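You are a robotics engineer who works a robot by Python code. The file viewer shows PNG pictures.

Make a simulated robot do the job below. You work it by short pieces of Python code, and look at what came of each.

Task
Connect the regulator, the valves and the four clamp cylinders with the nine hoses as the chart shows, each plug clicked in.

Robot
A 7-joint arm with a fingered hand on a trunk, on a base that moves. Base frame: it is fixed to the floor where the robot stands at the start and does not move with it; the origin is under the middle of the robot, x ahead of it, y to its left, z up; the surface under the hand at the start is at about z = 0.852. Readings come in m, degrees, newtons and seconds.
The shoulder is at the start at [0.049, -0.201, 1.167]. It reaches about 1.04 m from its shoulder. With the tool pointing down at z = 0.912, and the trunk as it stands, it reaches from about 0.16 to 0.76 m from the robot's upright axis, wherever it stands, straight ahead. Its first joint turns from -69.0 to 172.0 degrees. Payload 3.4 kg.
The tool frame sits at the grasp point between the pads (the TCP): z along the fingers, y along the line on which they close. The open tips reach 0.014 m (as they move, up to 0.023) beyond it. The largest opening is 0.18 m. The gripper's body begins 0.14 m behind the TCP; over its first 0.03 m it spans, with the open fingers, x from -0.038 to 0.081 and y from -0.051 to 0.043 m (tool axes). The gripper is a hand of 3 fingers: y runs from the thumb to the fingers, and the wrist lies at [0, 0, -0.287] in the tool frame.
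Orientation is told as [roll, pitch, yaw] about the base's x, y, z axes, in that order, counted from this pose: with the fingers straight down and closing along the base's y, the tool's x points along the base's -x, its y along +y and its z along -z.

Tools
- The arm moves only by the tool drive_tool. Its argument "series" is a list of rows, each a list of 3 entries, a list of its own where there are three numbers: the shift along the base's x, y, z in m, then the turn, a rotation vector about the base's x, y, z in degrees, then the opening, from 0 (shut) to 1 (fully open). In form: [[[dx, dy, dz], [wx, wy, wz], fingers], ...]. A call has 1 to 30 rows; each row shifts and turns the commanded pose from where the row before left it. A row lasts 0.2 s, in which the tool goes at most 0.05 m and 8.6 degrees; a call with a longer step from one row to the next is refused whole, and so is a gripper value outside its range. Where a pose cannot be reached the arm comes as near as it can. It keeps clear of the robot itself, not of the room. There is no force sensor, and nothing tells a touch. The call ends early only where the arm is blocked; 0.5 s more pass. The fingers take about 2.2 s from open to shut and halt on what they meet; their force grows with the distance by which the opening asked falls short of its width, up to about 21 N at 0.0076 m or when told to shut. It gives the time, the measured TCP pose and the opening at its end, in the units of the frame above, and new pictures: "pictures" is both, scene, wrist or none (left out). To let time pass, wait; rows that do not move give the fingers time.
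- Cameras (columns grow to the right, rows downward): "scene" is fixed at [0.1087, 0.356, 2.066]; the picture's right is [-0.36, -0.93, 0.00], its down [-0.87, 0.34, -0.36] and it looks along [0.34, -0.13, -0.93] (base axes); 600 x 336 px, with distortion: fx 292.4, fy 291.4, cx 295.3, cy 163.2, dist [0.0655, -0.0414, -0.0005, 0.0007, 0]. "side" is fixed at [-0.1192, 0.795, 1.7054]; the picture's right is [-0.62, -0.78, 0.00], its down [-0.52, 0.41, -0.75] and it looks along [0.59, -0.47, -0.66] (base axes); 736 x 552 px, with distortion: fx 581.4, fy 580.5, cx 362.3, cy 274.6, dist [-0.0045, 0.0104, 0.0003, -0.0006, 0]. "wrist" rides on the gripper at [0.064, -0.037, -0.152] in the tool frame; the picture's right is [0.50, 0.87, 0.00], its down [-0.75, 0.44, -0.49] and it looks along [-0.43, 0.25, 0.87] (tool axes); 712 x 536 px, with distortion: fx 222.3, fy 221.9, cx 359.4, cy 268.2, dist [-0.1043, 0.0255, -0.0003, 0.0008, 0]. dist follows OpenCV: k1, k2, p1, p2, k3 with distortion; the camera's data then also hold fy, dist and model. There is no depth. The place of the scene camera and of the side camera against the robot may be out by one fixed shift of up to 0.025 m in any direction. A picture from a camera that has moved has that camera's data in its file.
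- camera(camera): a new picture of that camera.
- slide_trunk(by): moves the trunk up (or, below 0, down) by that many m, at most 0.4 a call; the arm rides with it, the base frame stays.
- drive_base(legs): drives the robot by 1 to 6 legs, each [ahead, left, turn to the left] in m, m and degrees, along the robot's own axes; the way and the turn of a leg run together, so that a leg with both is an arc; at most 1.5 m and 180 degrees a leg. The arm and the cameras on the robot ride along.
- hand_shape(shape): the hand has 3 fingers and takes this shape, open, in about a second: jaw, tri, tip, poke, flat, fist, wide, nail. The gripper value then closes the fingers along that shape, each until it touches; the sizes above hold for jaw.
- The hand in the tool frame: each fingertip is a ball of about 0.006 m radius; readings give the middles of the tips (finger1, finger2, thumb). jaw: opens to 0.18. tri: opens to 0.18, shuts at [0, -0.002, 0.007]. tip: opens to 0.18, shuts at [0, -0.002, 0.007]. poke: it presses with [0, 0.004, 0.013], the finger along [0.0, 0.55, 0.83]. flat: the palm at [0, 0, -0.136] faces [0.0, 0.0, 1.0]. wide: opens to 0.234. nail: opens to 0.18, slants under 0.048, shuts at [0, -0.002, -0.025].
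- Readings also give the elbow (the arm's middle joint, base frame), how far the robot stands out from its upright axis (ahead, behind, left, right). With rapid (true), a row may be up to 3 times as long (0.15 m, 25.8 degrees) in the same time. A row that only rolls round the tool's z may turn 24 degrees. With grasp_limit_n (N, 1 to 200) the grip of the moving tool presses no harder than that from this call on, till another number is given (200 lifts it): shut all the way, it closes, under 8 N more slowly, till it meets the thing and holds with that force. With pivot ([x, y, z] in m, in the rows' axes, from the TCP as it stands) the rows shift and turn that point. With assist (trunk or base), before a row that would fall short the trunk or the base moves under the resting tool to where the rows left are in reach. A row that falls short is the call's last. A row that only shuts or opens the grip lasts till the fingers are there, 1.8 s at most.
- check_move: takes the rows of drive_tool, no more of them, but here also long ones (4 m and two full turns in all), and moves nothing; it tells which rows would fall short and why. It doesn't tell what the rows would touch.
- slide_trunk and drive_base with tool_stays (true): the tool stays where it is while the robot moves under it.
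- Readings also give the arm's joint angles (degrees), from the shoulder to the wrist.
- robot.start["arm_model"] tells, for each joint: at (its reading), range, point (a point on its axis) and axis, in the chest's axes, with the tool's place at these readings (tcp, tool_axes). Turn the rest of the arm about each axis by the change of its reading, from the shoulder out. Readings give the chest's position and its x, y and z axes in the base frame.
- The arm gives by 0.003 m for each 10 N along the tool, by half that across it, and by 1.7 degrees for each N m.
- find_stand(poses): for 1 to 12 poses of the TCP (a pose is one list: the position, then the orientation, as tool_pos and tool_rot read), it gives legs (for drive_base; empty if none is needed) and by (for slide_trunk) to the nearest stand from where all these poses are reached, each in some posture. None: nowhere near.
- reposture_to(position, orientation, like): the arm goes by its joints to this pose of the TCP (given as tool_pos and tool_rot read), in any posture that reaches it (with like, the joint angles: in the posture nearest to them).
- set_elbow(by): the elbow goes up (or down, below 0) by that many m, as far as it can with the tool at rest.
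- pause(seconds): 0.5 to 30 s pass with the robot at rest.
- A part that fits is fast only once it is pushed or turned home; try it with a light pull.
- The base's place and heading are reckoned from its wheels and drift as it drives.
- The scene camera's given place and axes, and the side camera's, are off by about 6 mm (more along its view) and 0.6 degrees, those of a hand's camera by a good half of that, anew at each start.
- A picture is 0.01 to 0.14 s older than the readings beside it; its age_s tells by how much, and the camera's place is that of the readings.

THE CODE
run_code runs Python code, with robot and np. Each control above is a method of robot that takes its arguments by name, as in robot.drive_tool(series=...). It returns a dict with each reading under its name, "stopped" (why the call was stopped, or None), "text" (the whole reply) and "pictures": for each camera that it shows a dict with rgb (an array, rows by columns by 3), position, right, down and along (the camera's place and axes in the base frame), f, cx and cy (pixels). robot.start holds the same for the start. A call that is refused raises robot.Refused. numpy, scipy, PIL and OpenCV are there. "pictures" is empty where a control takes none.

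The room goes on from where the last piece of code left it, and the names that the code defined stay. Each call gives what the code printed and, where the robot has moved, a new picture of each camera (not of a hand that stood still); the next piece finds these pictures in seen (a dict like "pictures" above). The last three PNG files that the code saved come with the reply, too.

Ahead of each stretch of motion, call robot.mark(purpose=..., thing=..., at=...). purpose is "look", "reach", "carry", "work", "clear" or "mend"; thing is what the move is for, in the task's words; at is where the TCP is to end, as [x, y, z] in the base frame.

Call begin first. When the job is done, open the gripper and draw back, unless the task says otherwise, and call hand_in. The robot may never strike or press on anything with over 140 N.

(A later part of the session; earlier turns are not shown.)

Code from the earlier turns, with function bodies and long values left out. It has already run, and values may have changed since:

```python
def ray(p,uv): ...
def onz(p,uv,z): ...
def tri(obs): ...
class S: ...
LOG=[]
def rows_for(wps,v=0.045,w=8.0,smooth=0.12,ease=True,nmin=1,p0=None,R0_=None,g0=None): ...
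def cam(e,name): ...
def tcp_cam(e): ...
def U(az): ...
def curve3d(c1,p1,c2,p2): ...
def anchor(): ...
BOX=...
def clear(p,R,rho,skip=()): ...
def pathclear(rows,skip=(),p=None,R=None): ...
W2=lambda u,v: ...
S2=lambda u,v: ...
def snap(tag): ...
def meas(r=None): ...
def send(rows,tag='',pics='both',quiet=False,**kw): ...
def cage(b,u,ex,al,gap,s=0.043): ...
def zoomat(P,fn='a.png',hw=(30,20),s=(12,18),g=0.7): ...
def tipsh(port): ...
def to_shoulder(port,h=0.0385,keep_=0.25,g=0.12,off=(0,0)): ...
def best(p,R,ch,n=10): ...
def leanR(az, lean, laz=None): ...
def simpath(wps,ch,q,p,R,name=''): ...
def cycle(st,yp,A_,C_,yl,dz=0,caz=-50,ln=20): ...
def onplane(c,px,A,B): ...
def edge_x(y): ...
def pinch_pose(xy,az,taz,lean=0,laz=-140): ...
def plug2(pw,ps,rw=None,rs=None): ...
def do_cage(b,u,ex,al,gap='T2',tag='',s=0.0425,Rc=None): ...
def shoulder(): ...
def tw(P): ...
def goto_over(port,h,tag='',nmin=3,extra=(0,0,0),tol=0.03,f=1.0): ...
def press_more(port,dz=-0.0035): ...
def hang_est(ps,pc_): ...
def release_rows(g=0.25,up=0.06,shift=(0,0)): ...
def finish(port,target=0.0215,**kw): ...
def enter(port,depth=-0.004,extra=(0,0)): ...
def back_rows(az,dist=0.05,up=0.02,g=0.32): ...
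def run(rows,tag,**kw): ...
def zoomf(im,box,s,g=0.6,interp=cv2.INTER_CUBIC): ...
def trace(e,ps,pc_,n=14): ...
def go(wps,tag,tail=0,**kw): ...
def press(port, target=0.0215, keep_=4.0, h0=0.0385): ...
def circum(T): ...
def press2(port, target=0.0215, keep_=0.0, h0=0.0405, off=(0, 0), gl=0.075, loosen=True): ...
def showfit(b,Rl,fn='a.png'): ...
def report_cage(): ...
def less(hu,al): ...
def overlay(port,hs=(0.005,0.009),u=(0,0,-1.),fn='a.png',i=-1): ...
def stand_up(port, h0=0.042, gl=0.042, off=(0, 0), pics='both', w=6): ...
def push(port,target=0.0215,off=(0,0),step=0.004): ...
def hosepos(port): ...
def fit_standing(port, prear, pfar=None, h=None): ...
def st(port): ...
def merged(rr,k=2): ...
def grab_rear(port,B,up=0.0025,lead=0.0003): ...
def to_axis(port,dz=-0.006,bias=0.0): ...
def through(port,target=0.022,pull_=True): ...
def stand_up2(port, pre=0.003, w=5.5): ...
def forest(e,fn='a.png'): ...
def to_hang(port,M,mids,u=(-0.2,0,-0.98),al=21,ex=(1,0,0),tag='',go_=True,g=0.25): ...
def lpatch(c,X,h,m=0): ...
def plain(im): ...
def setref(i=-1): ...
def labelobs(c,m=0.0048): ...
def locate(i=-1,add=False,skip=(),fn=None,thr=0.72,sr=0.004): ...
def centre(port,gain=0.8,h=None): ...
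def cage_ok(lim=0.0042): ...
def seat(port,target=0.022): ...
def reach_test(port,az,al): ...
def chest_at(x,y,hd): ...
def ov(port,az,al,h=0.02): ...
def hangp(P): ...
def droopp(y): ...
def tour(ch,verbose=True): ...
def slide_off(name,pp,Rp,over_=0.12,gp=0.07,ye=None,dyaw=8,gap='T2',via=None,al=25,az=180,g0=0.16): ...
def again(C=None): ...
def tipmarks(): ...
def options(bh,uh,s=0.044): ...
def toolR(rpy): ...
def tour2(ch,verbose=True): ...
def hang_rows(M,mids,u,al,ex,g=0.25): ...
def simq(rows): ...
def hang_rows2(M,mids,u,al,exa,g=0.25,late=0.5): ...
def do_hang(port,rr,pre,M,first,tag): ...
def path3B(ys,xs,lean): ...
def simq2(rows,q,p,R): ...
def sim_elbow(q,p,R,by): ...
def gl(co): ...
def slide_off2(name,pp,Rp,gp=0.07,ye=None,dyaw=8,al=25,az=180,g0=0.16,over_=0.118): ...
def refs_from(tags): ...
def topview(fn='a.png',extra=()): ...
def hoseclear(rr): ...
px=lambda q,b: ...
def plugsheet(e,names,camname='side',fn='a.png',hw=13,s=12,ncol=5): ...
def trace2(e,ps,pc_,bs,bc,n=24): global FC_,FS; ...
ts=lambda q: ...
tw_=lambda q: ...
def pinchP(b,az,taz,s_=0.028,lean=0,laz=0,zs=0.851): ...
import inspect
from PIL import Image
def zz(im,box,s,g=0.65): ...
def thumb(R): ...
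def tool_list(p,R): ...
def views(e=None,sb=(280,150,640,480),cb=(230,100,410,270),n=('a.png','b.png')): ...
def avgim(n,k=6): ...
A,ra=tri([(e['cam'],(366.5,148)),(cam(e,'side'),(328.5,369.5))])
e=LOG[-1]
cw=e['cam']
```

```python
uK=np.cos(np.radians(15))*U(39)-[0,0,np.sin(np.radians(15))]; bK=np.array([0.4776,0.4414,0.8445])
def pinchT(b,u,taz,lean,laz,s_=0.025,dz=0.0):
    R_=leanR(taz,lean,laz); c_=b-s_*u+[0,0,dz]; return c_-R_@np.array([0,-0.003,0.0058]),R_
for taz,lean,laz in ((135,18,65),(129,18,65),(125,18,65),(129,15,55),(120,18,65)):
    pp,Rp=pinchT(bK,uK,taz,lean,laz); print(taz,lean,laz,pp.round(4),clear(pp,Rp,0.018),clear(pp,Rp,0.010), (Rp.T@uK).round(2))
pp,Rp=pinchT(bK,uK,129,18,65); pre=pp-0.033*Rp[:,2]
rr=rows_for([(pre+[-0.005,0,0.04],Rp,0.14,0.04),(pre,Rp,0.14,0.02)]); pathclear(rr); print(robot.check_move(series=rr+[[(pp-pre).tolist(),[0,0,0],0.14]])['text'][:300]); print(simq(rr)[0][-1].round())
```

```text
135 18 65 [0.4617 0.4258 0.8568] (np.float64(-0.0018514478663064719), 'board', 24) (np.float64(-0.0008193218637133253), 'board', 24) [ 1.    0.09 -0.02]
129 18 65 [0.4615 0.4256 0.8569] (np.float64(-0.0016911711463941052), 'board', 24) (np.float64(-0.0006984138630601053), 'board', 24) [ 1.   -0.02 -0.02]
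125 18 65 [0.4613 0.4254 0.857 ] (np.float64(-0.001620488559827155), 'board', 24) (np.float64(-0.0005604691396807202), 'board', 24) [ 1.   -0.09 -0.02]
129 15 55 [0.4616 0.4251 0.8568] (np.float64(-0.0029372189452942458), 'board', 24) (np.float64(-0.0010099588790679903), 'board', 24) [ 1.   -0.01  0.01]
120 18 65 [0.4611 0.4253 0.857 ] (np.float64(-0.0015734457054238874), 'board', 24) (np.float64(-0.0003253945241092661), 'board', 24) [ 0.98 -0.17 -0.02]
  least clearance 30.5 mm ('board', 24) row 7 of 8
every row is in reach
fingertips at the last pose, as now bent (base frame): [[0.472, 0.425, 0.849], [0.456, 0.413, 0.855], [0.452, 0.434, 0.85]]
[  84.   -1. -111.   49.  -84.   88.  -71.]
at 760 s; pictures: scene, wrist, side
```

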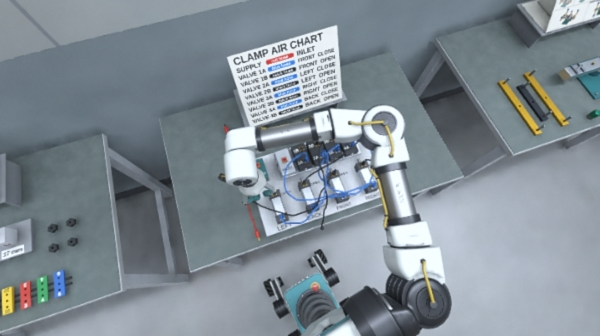

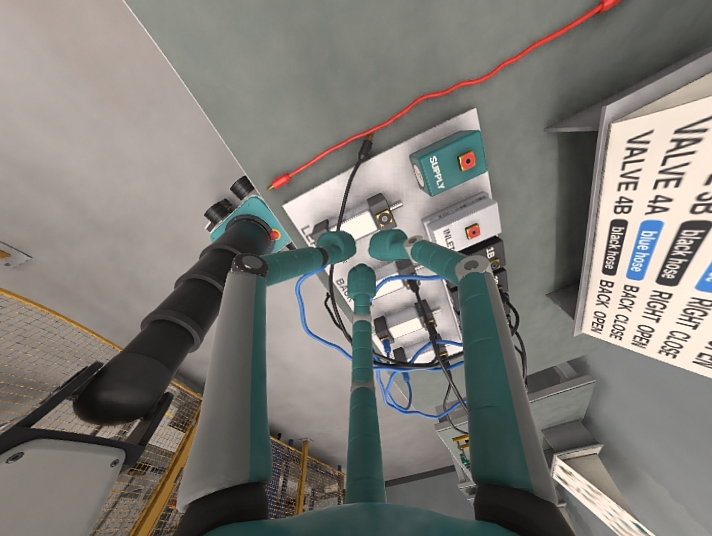

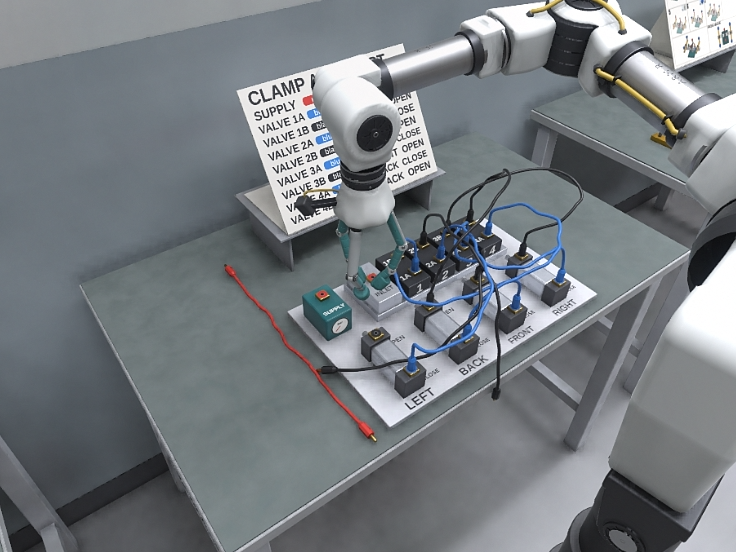

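```python
pp,Rp=pinchT(bK,uK,127,18,65); pre=pp-0.033*Rp[:,2]
robot.mark(purpose='mend',thing='black plug that slipped onto the table',at=pp.tolist())
rr=rows_for([(pre+[-0.005,0,0.04],Rp,0.14,0.04),(pre,Rp,0.14,0.02)])
send(rr+[[[0,0,0],[0,0,0],0.14]],'pre K1 again'); locate(); zoomat(bK-0.025*uK,hw=(45,24),s=(8,15))
```

```text
t 762.2 stop None pos [0.4649 0.4368 0.8873] err [-0.8  2.1 -1. ] rot [0.3 0.2 0.2] w 0.0240 q [83, 0, -110, 50, -85, 88, -68] tips [[15.9, 10.1, 6.2], [-15.8, 9.5, 7.0], [-0.6, -17.5, 7.5]]
  located: TOO FEW marks []
at 762 s; pictures: scene, wrist, side, a.png
```

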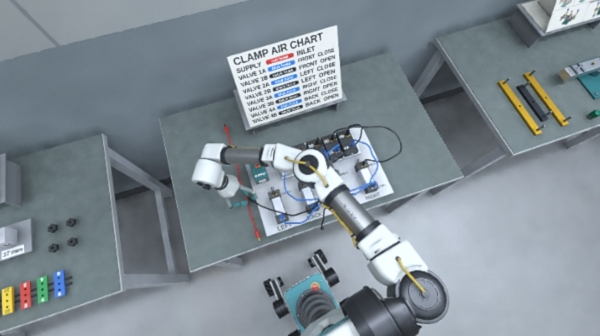

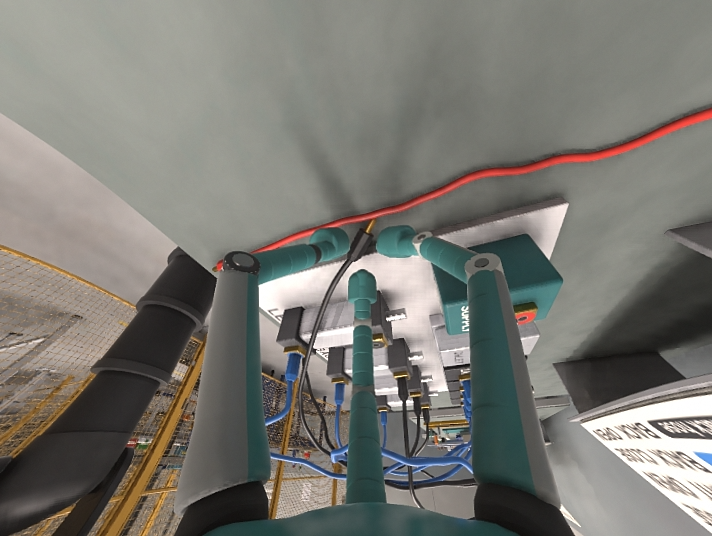

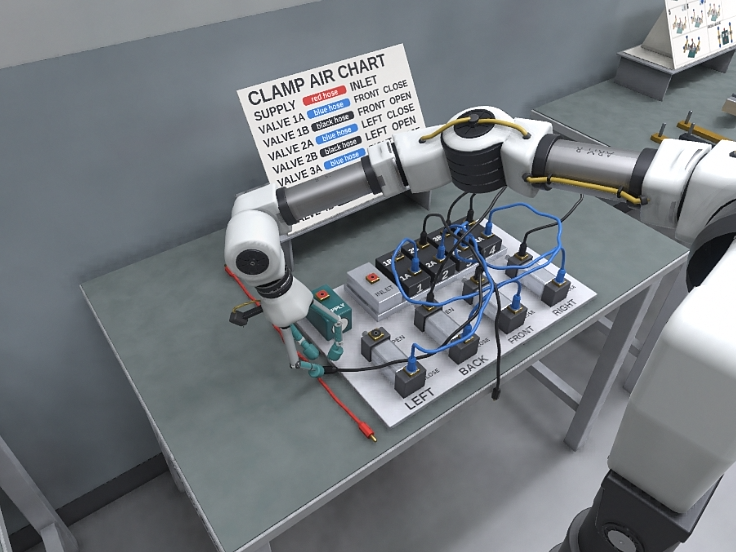

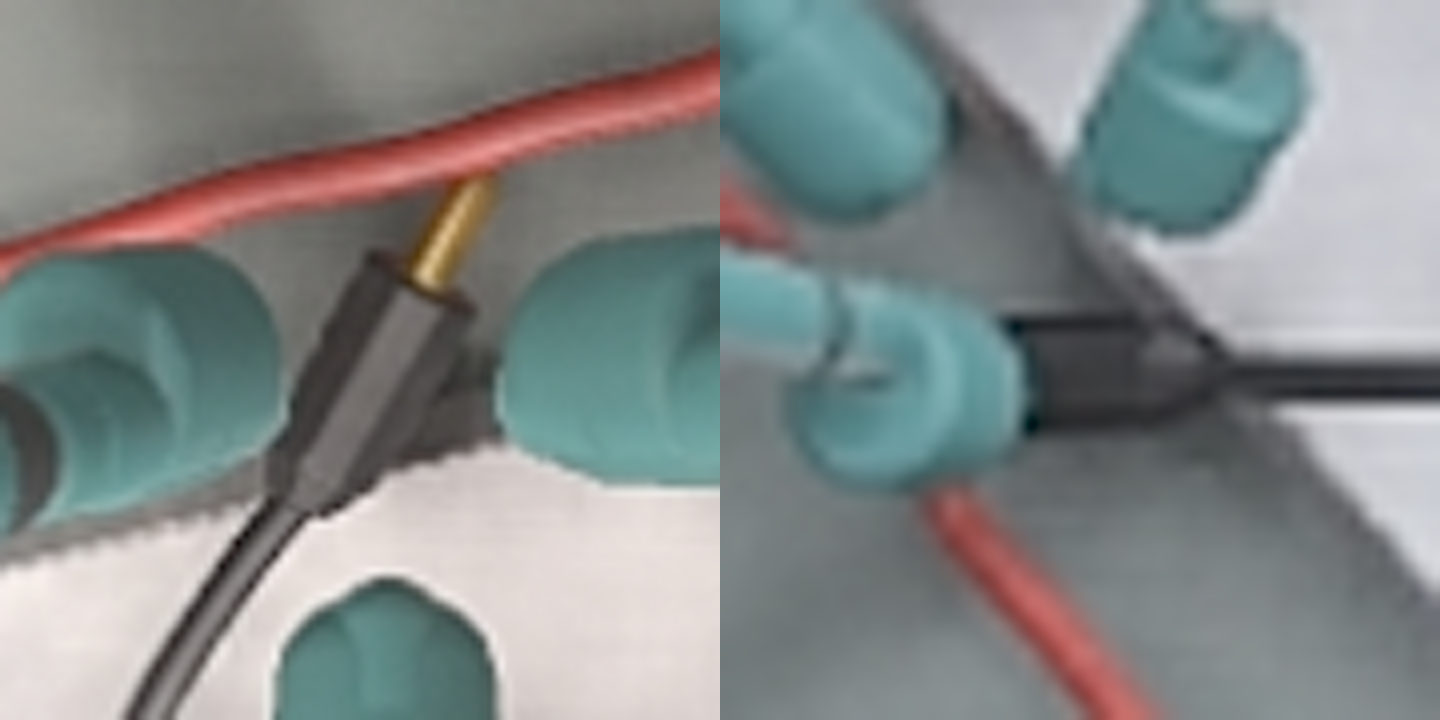

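```python
e=LOG[-1]; cw=e['cam']; print(S.bx)
print('ball on z',onz(cw,W2(474,186),0.8445),'front face',onz(cw,W2(425,283),0.8478),'rear',onz(cw,W2(292,502),0.8555))
print(tri([(cw,W2(292,502)),(cam(e,'side'),S2(1232,380))]))
print('plate edge',onz(cw,W2(490,445),0.851),onz(cw,W2(0,565),0.851))
print('tcp',e['tcp'][0],S.p,meas()[0])
bn=onz(cw,W2(474,186),0.8445)[0]; rn=onz(cw,W2(292,502),0.8555)[0]; un=(bn-rn)/np.linalg.norm(bn-rn); print(np.linalg.norm(bn-rn),un,np.degrees(np.arctan2(un[1],un[0])))
pp,Rp=pinchT(bn,un,127,18,65,s_=0.0245); print(pp,clear(pp,Rp,0.018))
wC=[(pp+[-0.004,0.002,0.035],Rp,0.06,0.02),([0.40,0.455,1.0],leanR(150,14,80),0.06,0.045),([0.32,0.43,1.15],leanR(185,6,100),0.06,0.045),([0.21,0.375,1.10],leanR(220,8,120),0.06,0.045),([0.17,0.33,0.93],leanR(238,14,110),0.06,0.045),([0.18,0.32,0.83],leanR(240,20,110),0.06,0.03)]
r0=rows_for([(pp,Rp,0.14,0.011)],nmin=3)
rc=rows_for(wC,p0=pp,R0_=Rp,g0=0.06,smooth=0.08); print(len(rc)); print(robot.check_move(series=r0+rc[:27])['text'][:500]); print(simq(r0+rc)[0][::3].round().astype(int))
```

```text
[(314, 197, 8), (304, 345, 15)]
ball on z [[0.4776 0.4402 0.8445]] front face [[0.4687 0.4322 0.8478]] rear [[0.4438 0.4131 0.8555]]
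(array([0.4442, 0.4145, 0.8563]), [array([-0.3, -0.5]), array([ 0.1, -0.3])])
plate edge [[0.4678 0.4089 0.851 ]] [[0.4017 0.413  0.851 ]]
tcp [0.4664 0.4379 0.8889] [0.4657 0.4347 0.8883] [0.4649 0.4368 0.8873]
0.04475767902136448 [ 0.756   0.6067 -0.2458] 38.750359295155825
[0.4617 0.4247 0.8565] (np.float64(-0.0021013413896237513), 'board', 24)
22
every row is in reach
fingertips at the last pose, as now bent (base frame): [[0.172, 0.334, 0.818], [0.199, 0.318, 0.827], [0.172, 0.303, 0.828]]
[[  83    0 -110   50  -85   88  -69]
 [  81    0 -111   50  -86   86  -69]
 [  83    2 -109   54  -86   88  -67]
 [  93    5 -105   74  -84   91  -73]
 [ 102   12  -98   93  -80   93  -86]
 [ 106   17  -94  107  -77   93  -99]
 [ 105   17  -96  122  -80   89 -108]
 [  96   12 -109  126  -94   85 -112]
 [  87    7 -120  120 -105   83 -115]]
at 762 s; pictures: scene, wrist, side
```

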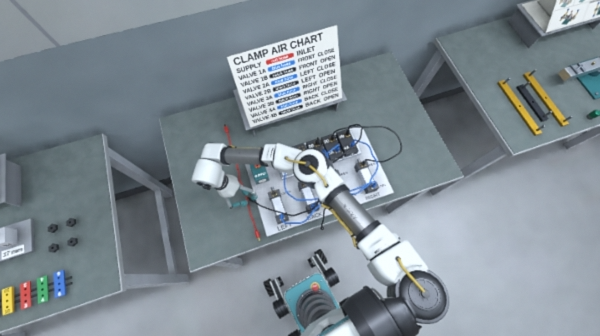

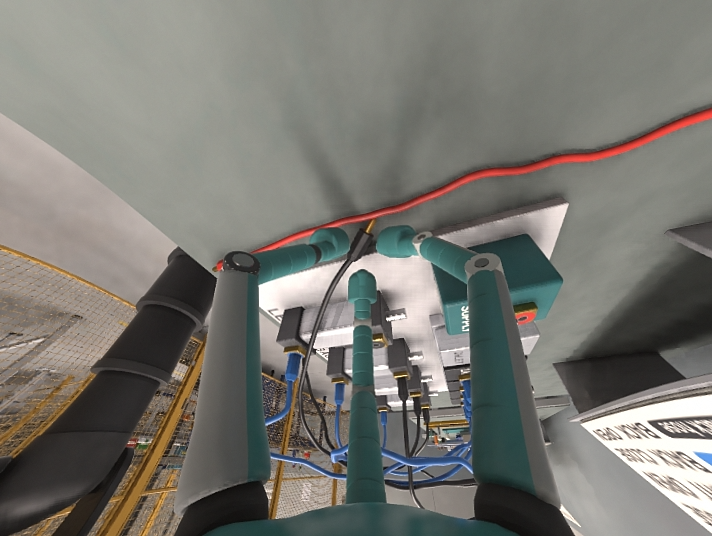

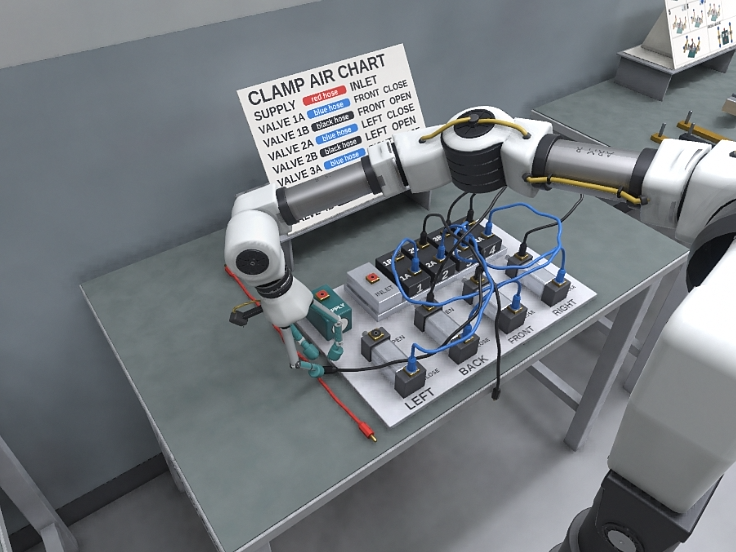

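```python
anchor()
rows=rows_for([(pp+[0,0.0005,0.0003],Rp,0.14,0.011)],nmin=3)
r=send(rows+[[[0,0,0],[0,0,0],0.12],[[0,0,0],[0,0,0],0.06]],'pinch K1 b')
e=LOG[-1]; e['cam']=cam(e,'wrist'); e['tcp']=tcp_cam(e); zoomat(bn-0.025*un,hw=(45,24),s=(8,15)); print(e['tcp'][0],S.p)
```

```text
t 764.7 stop None pos [0.4618 0.42   0.8605] err [ 0.1 -5.2  3.7] rot [-0.1  0.1  0.2] w 0.0203 q [81, 1, -111, 51, -86, 86, -68] tips [[1.0, 7.0, 3.0], [-6.5, 6.2, 4.1], [-0.3, -14.2, 6.2]]
[0.4619 0.4198 0.8614] [0.4617 0.4252 0.8568]
at 765 s; pictures: scene, wrist, side, a.png
```

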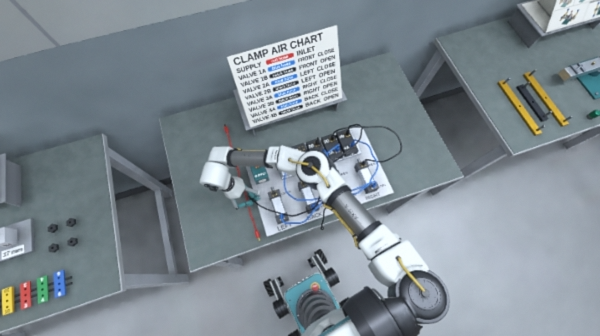

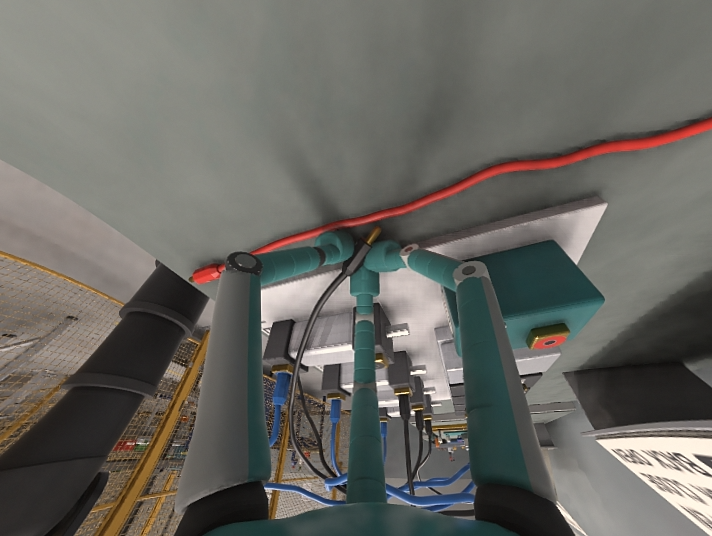

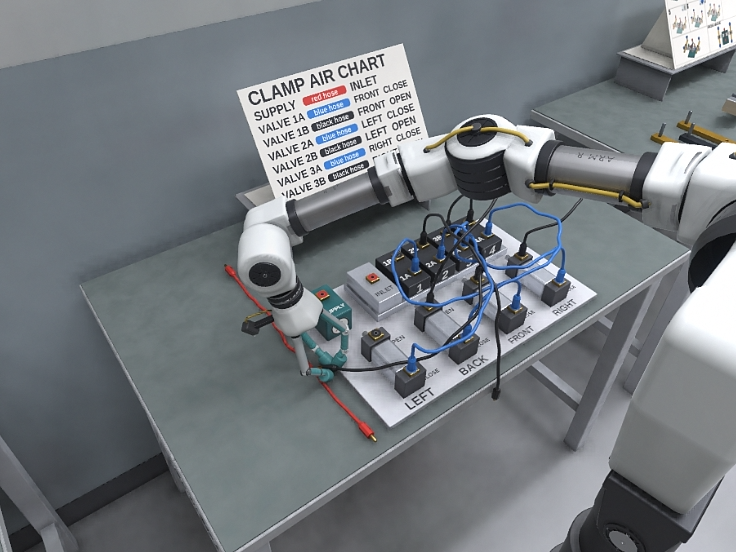

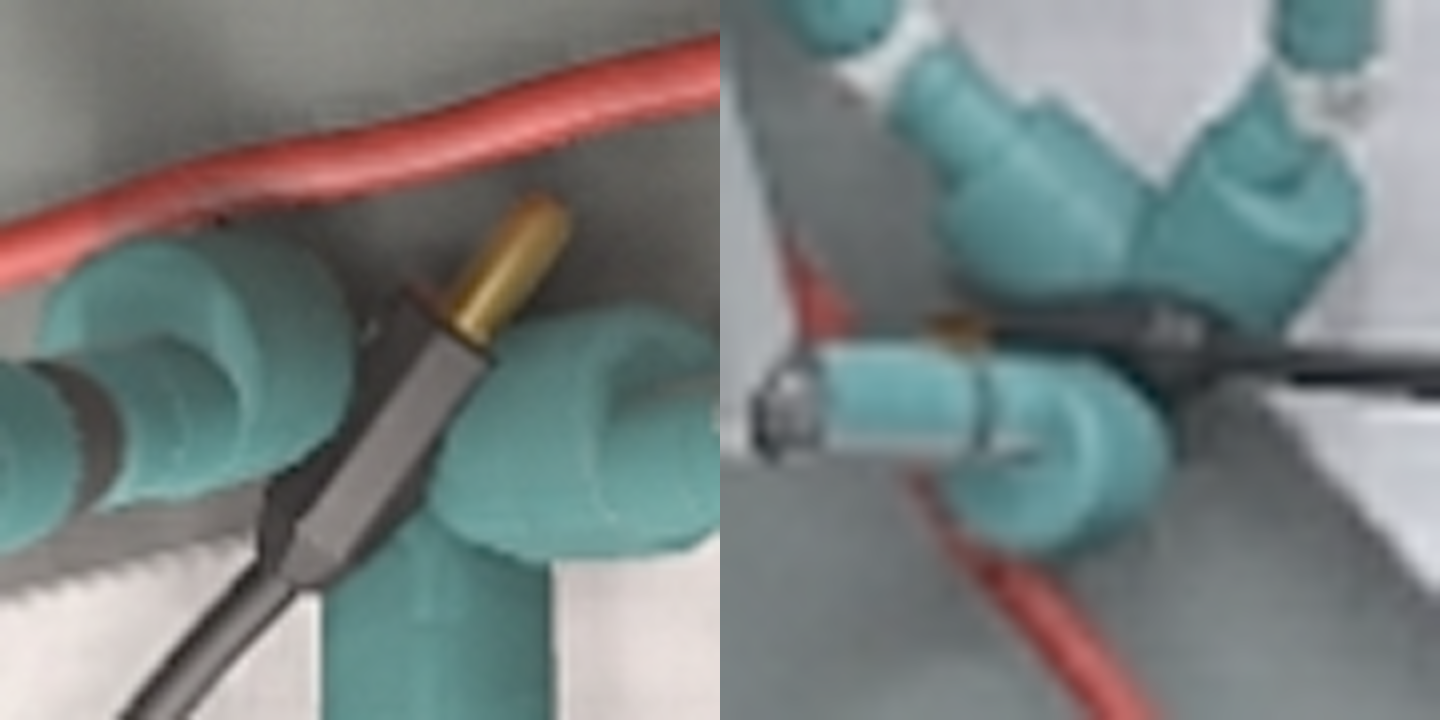

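```python
robot.mark(purpose='mend',thing='black plug, to hang in front of the table edge',at=[0.18,0.32,0.83])
wC=[(S.p+[-0.004,0.002,0.04],Rp,0.06,0.022),([0.40,0.455,1.0],leanR(150,14,80),0.06,0.048),([0.32,0.43,1.15],leanR(185,6,100),0.06,0.048),([0.21,0.375,1.10],leanR(220,8,120),0.06,0.048),([0.17,0.33,0.93],leanR(238,14,110),0.06,0.048),([0.18,0.32,0.845],leanR(240,20,110),0.06,0.03)]
rc=rows_for(wC,smooth=0.08); rc=[[a,b_,0.06] for a,b_,_ in rc]; print(len(rc),max(np.linalg.norm(x[0]) for x in rc))
r=run(rc,'K1 at front'); print(r['gripper_width']); views()
```

```text
22 0.046150729557288356
  least clearance 7.3 mm ('board', 24) row 0 of 22
t 769.6 stop None pos [0.1812 0.3159 0.8472] err [ 1.2 -4.1  2.2] rot [0.1 0.3 0.2] w 0.0189 q [81, 7, -120, 116, -109, 86, -117] tips [[3.0, 5.7, 3.4], [-5.0, 7.6, 4.0], [0.2, -15.4, 5.8]]
0.0189
at 770 s; pictures: scene, wrist, side, a.png, b.png
```

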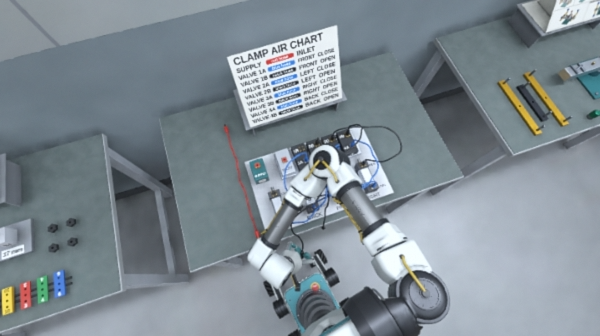

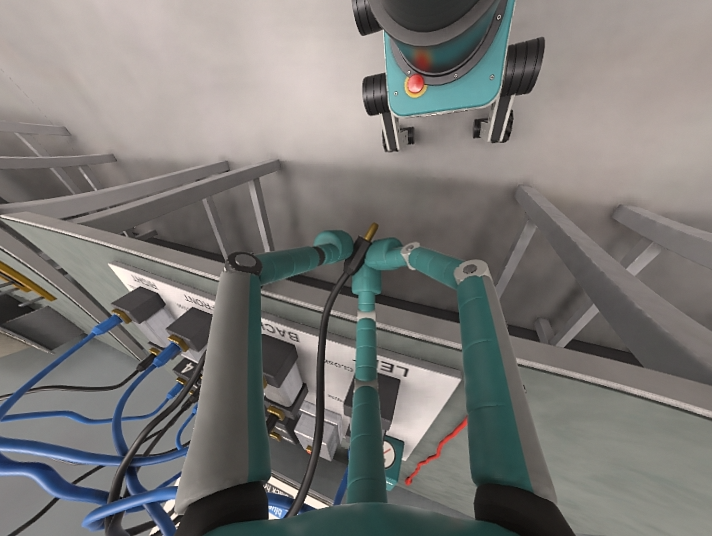

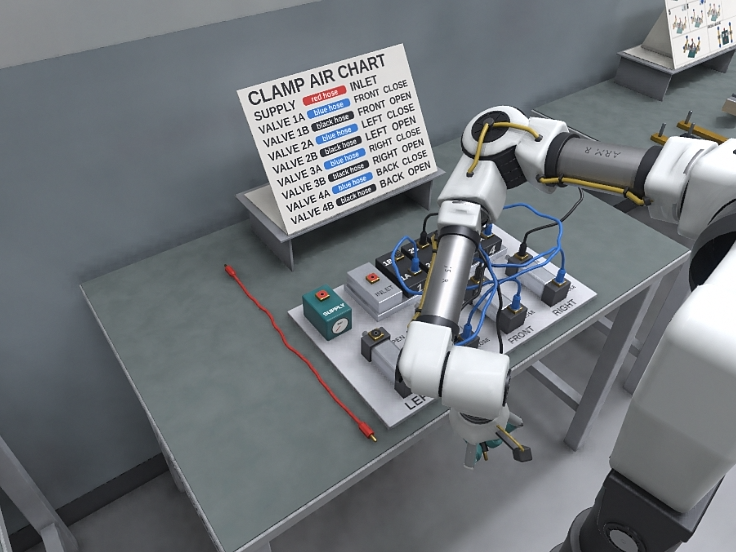

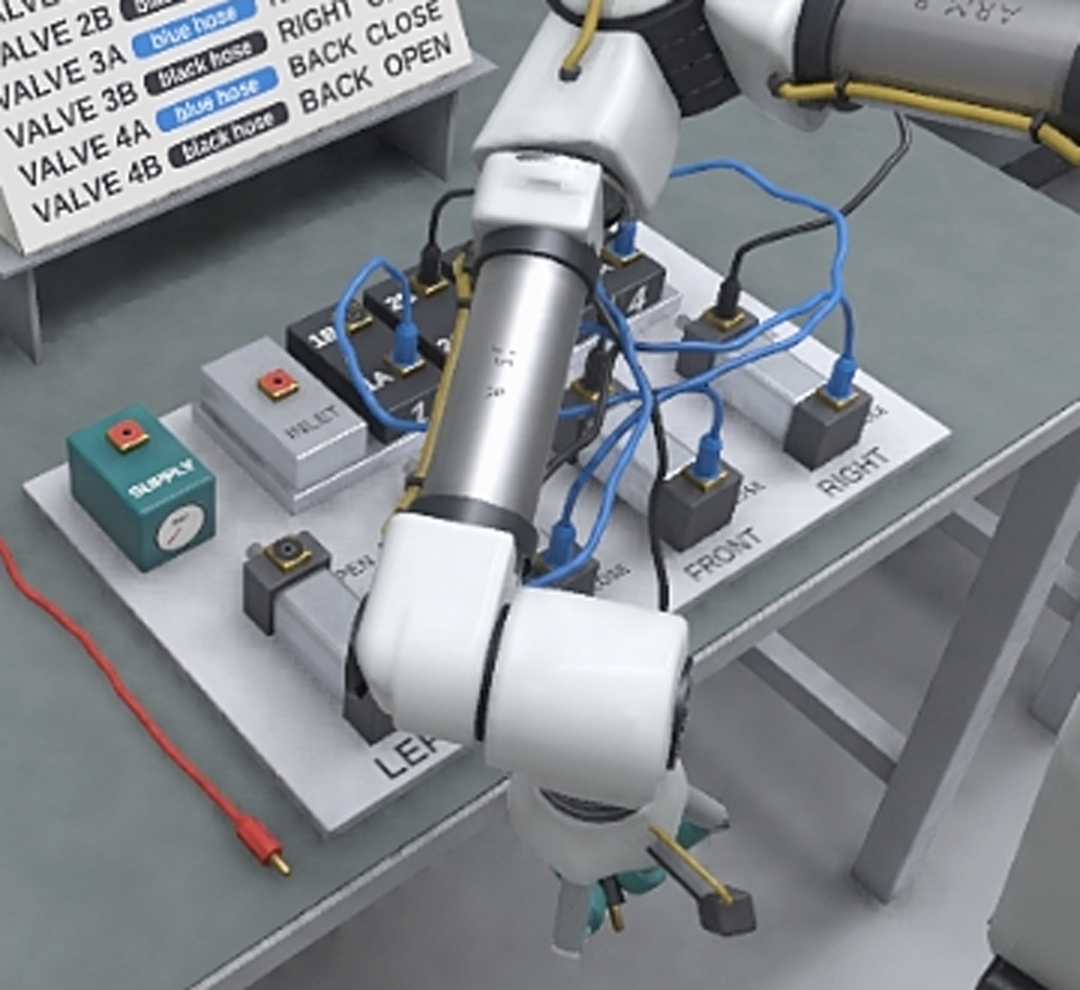

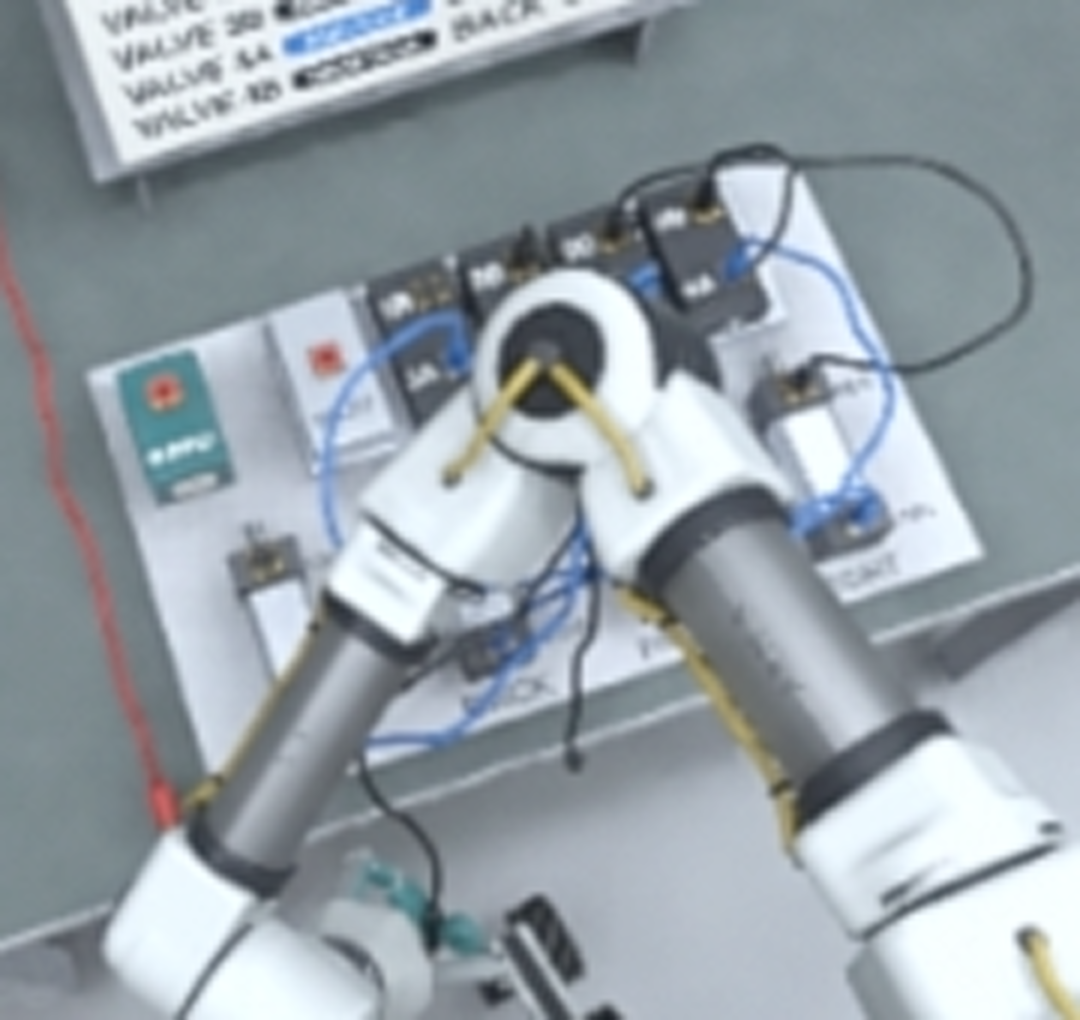

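```python
ug=np.array([-0.12,0.05,-0.99]); ug/=np.linalg.norm(ug); bg=np.array([0.22,0.335,0.785])
pc,Rc=cage(bg,ug,U(320),22,'T2'); print(pc,thumb(Rc),Rc[:,2])
pre=pc-0.03*U(320)+[-0.005,0,0.035]; print(pre)
rows=[[[0,0,0],[0,0,0],0.2]]+rows_for([(pre,Rc,0.2)],v=0.012,g0=0.2)+[[[0,0,0],[0,0,0],0.2]]*2
robot.mark(purpose='mend',thing='hanging black plug at its shoulder',at=pc.tolist())
r=run(rows,'K1 hangs')
if r: e=LOG[-1]; e['cam']=cam(e,'wrist'); e['tcp']=tcp_cam(e); S.C0=bg-0.025*ug
```

```text
[0.224  0.3342 0.8344] 259.32480439001773 [ 0.1721 -0.1939 -0.9658]
[0.196  0.3535 0.8694]
  least clearance 44.8 mm ('table', 32) row 0 of 8
t 773.5 stop None pos [0.1961 0.3495 0.8702] err [ 0.1 -4.   0.8] rot [-0.2 -0.1  0.4] w 0.0359 q [86, 6, -119, 120, -110, 82, -134] tips [[21.5, 12.5, 7.5], [-19.9, 11.9, 6.6], [0.5, -24.2, 7.3]]
at 774 s; pictures: scene, wrist, side
```

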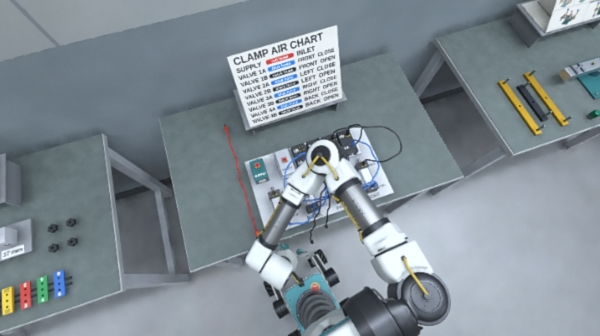

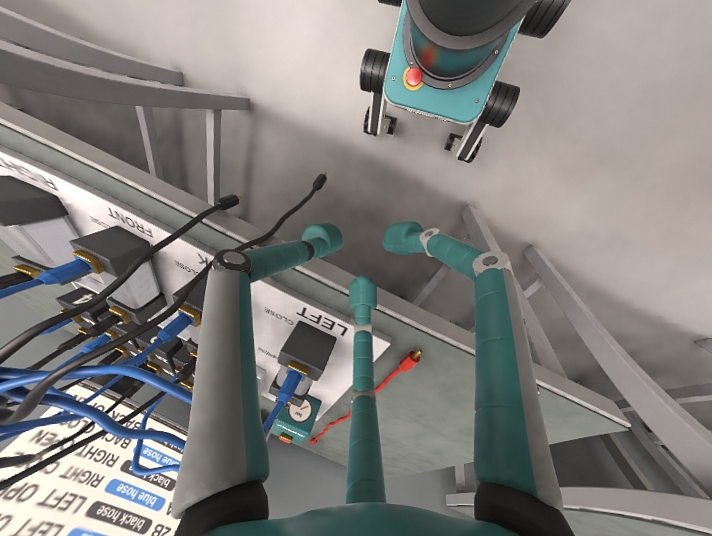

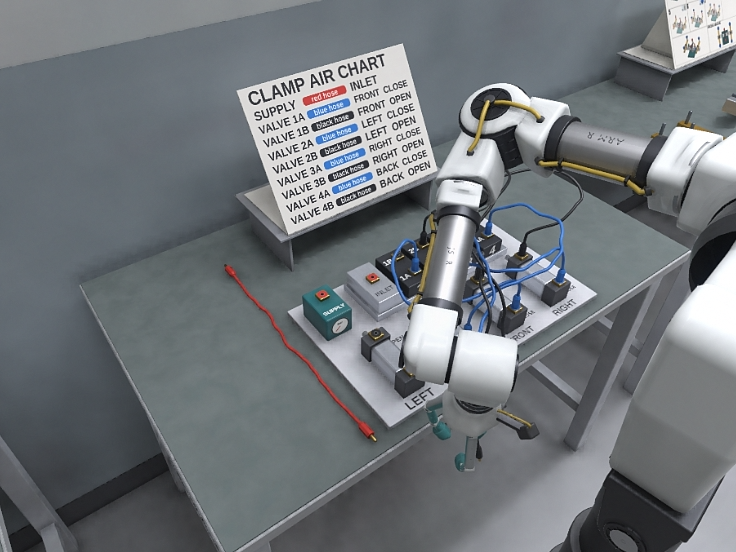

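```python
import time
time.sleep(2.5)
e=snap('hang settle'); e['cam']=cam(e,'wrist'); e['tcp']=tcp_cam(e)
Image.fromarray(zz(e['pics']['wrist']['rgb'],(0,130,360,500),3.5,0.75)).save('a.png')
Image.fromarray(zz(e['pics']['side']['rgb'],(420,240,540,490),5,0.75)).save('b.png')
Image.fromarray(zz(e['pics']['scene']['rgb'],(280,175,360,265),12,0.8)).save('c.png')
```

```text
at 776 s; pictures: a.png, b.png, c.png
```

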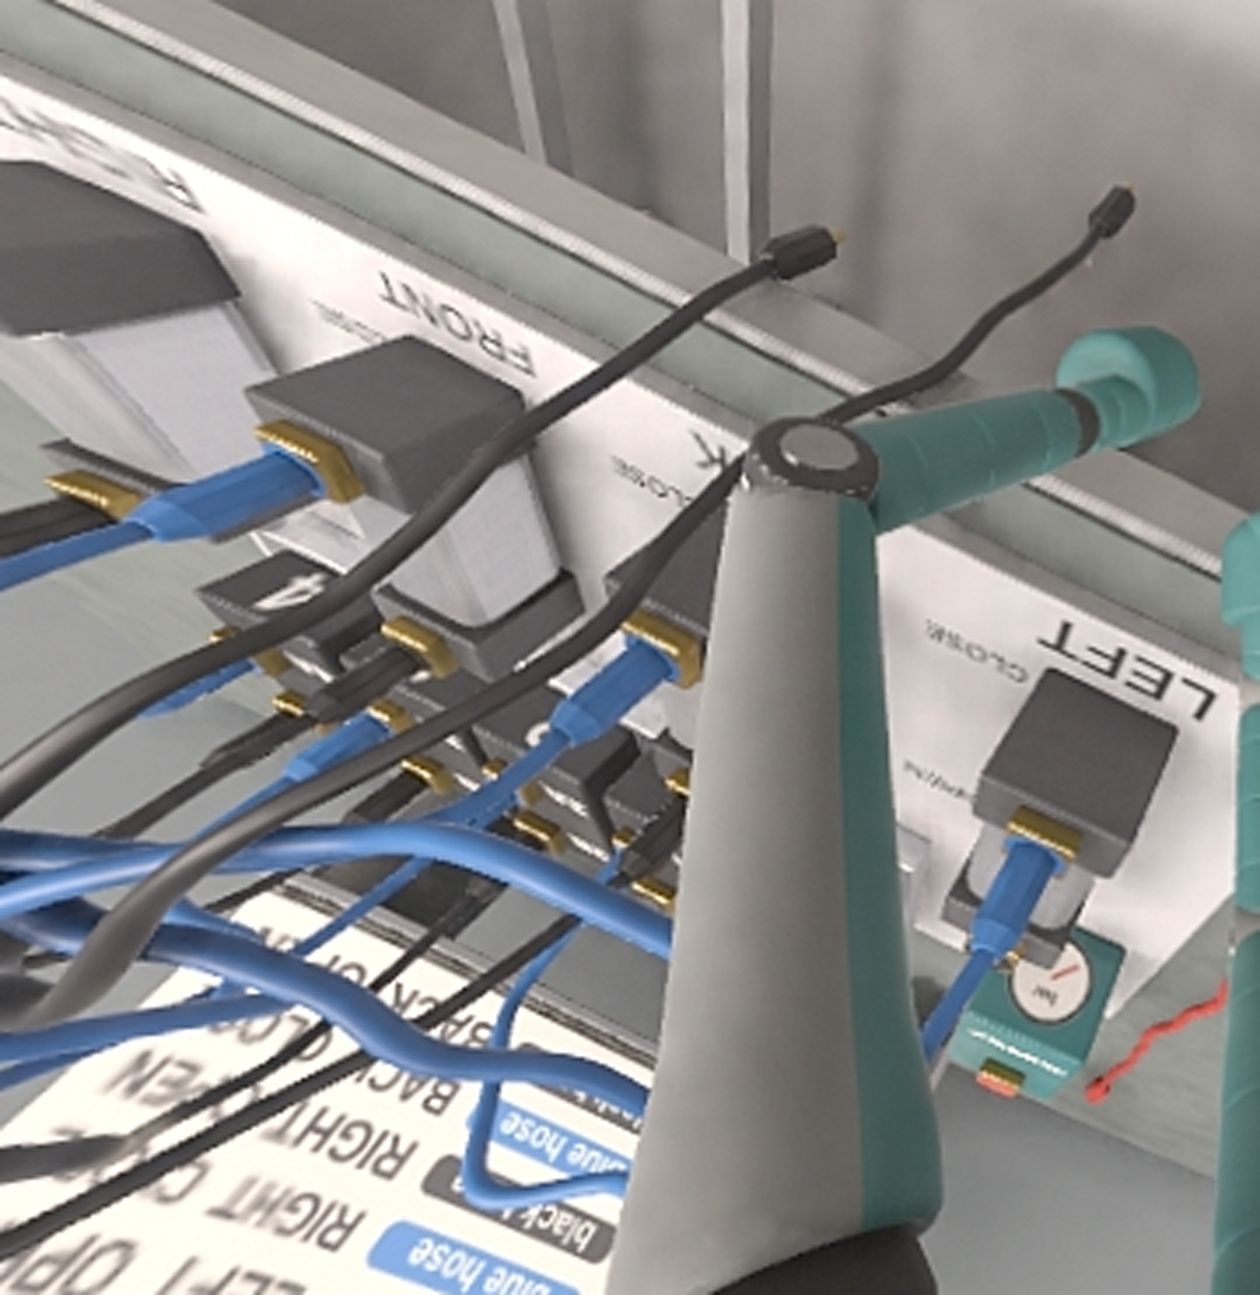

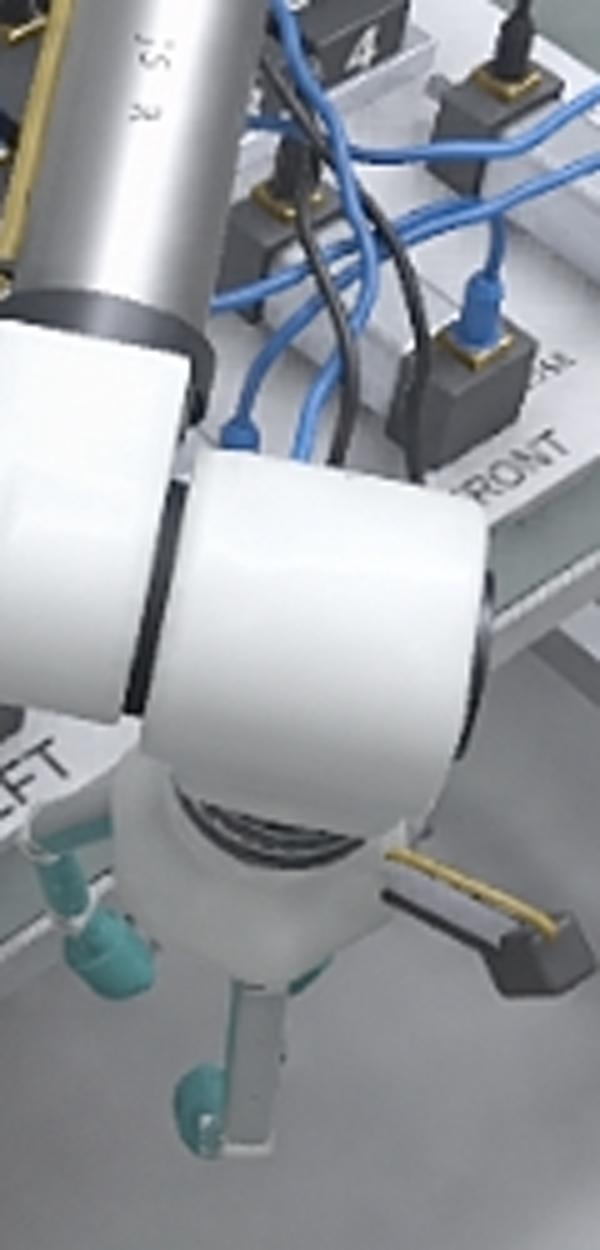

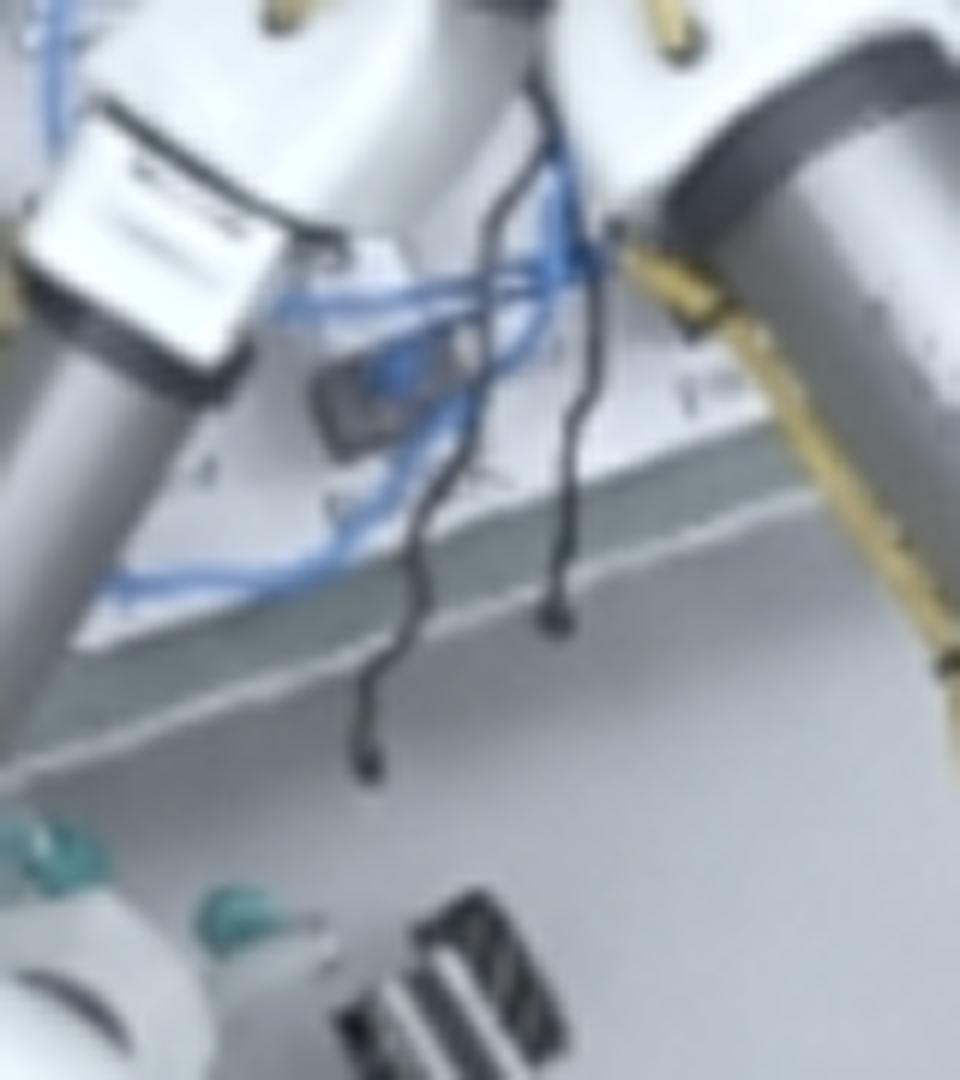

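```python
e=LOG[-1]; cw=e['cam']; cc=cam(e,'scene')
fw=lambda q:(np.array(q)+.5)/3.5-.5+[0,130]; fc=lambda q:(np.array(q)+.5)/12-.5+[280,175]
M1,r1=tri([(cw,fw((1113,210))),(cc,fc((368,763)))]); M2,r2=tri([(cw,fw((803,252))),(cc,fc((555,620)))]); print(M1,np.round(r1,1),M2,np.round(r2,1))
print([ (k,np.round(v[0],3).tolist(),np.round(v[1],3).tolist()) for k,v in BOX.items() if k in('table','board')], list(BOX))
try:
    X=trace2.__call__
    A=curve3d(cw,[fw(q) for q in [(1113,210),(1085,250),(1000,305),(940,370),(830,415),(740,465),(650,560),(590,635),(400,745),(250,830),(150,900),(60,1000)]],cc,[fc(q) for q in [(368,763),(370,690),(410,635),(420,540),(465,450),(485,380),(490,240),(530,170)]])
    print(np.round(A[0] if isinstance(A,tuple) else A,3)[::max(1,len(A[0] if isinstance(A,tuple) else A)//14)])
except Exception as ex: print('err',ex)
```

```text
[0.2363 0.2423 0.6907] [[0.3 0.5]
 [0.2 0. ]] [0.2489 0.172  0.798 ] [[-0.1 -0.1]
 [-0.  -0. ]]
[('table', [0.088, -0.025, 0.816], [0.353, 0.595, 0.025]), ('board', [-0.069, -0.03, 0.845], [0.169, 0.279, 0.006])] ['table', 'board', 'inlet', 'supply', 'shelf', 'legL', 'legR', 'wall', 'valve1', 'valve2', 'valve3', 'valve4', 'cylL', 'cylB', 'cylF', 'cylR', 'pSUP', 'pINL', 'p1B', 'p2B', 'p3B', 'p4B', 'p1A', 'p2A', 'p3A', 'p4A', 'pLO', 'pBO', 'pFO', 'pRO', 'pLC', 'pBC', 'pFC', 'pRC', 'base', 'rodL', 'rodB']
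[[0.236 0.242 0.691]
 [0.238 0.248 0.746]
 [0.258 0.231 0.755]
 [0.249 0.243 0.81 ]
 [0.246 0.246 0.843]
 [0.251 0.234 0.857]
 [0.312 0.182 0.823]
 [0.31  0.183 0.851]
 [0.296 0.198 0.885]
 [0.283 0.214 0.914]
 [0.275 0.222 0.934]
 [0.273 0.224 0.948]
 [0.275 0.22  0.958]
 [0.327 0.178 0.956]
 [0.315 0.184 0.969]
 [0.307 0.189 0.979]
 [0.303 0.192 0.988]
 [0.303 0.192 0.995]
 [0.357 0.154 0.999]
 [0.353 0.161 1.006]]
at 776 s; pictures: none, as the robot has not moved
```

```python
u1=np.array([-0.08,0.0,-0.997]); b1=M1+0.024*u1
for exa in (-60,-45,-30,-15):
  for al in (22,27):
    pc,Rc=cage(b1,u1,U(exa),al,'T2'); pre=pc-0.024*U(exa)+[0,0,0.03]
    rr=rows_for([(pre-0.025*U(exa)+[0,0,0.06],Rc,0.2),(pre,Rc,0.2,0.025),(pc,Rc,0.2,0.025)])
    o=robot.check_move(series=rr); Q,E=simq(rr)
    print(exa,al,'thumb %.0f'%thumb(Rc),'clear %.1f %s'%(clear(pc,Rc,0.02)[0]*1e3,clear(pc,Rc,0.02)[1]),Q[-1].round().astype(int),o['text'][:230].replace('\n',' ') if 'every row' not in o['text'] else 'OK')
```

```text
-60 22 thumb 239 clear -24.3 table [  72   17 -128  103 -122   75 -131] OK
-60 27 thumb 238 clear -19.6 table [  71   13 -129  100 -122   79 -128] OK
-45 22 thumb 254 clear -18.1 table [  73   17 -132  107 -129   73 -138] OK
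-45 27 thumb 253 clear -13.2 table [  72   12 -132  106 -129   78 -134] OK
-30 22 thumb 269 clear -11.6 table [  75   16 -135  112 -136   71 -145] OK
-30 27 thumb 268 clear -6.0 table [  73   13 -136  111 -138   77 -141] OK
-15 22 thumb 284 clear 0.1 table [  77   17 -139  116 -143   68 -153] OK
-15 27 thumb 283 clear 7.3 table [  74   14 -139  116 -147   75 -148] OK
at 776 s; pictures: scene, wrist, side
```

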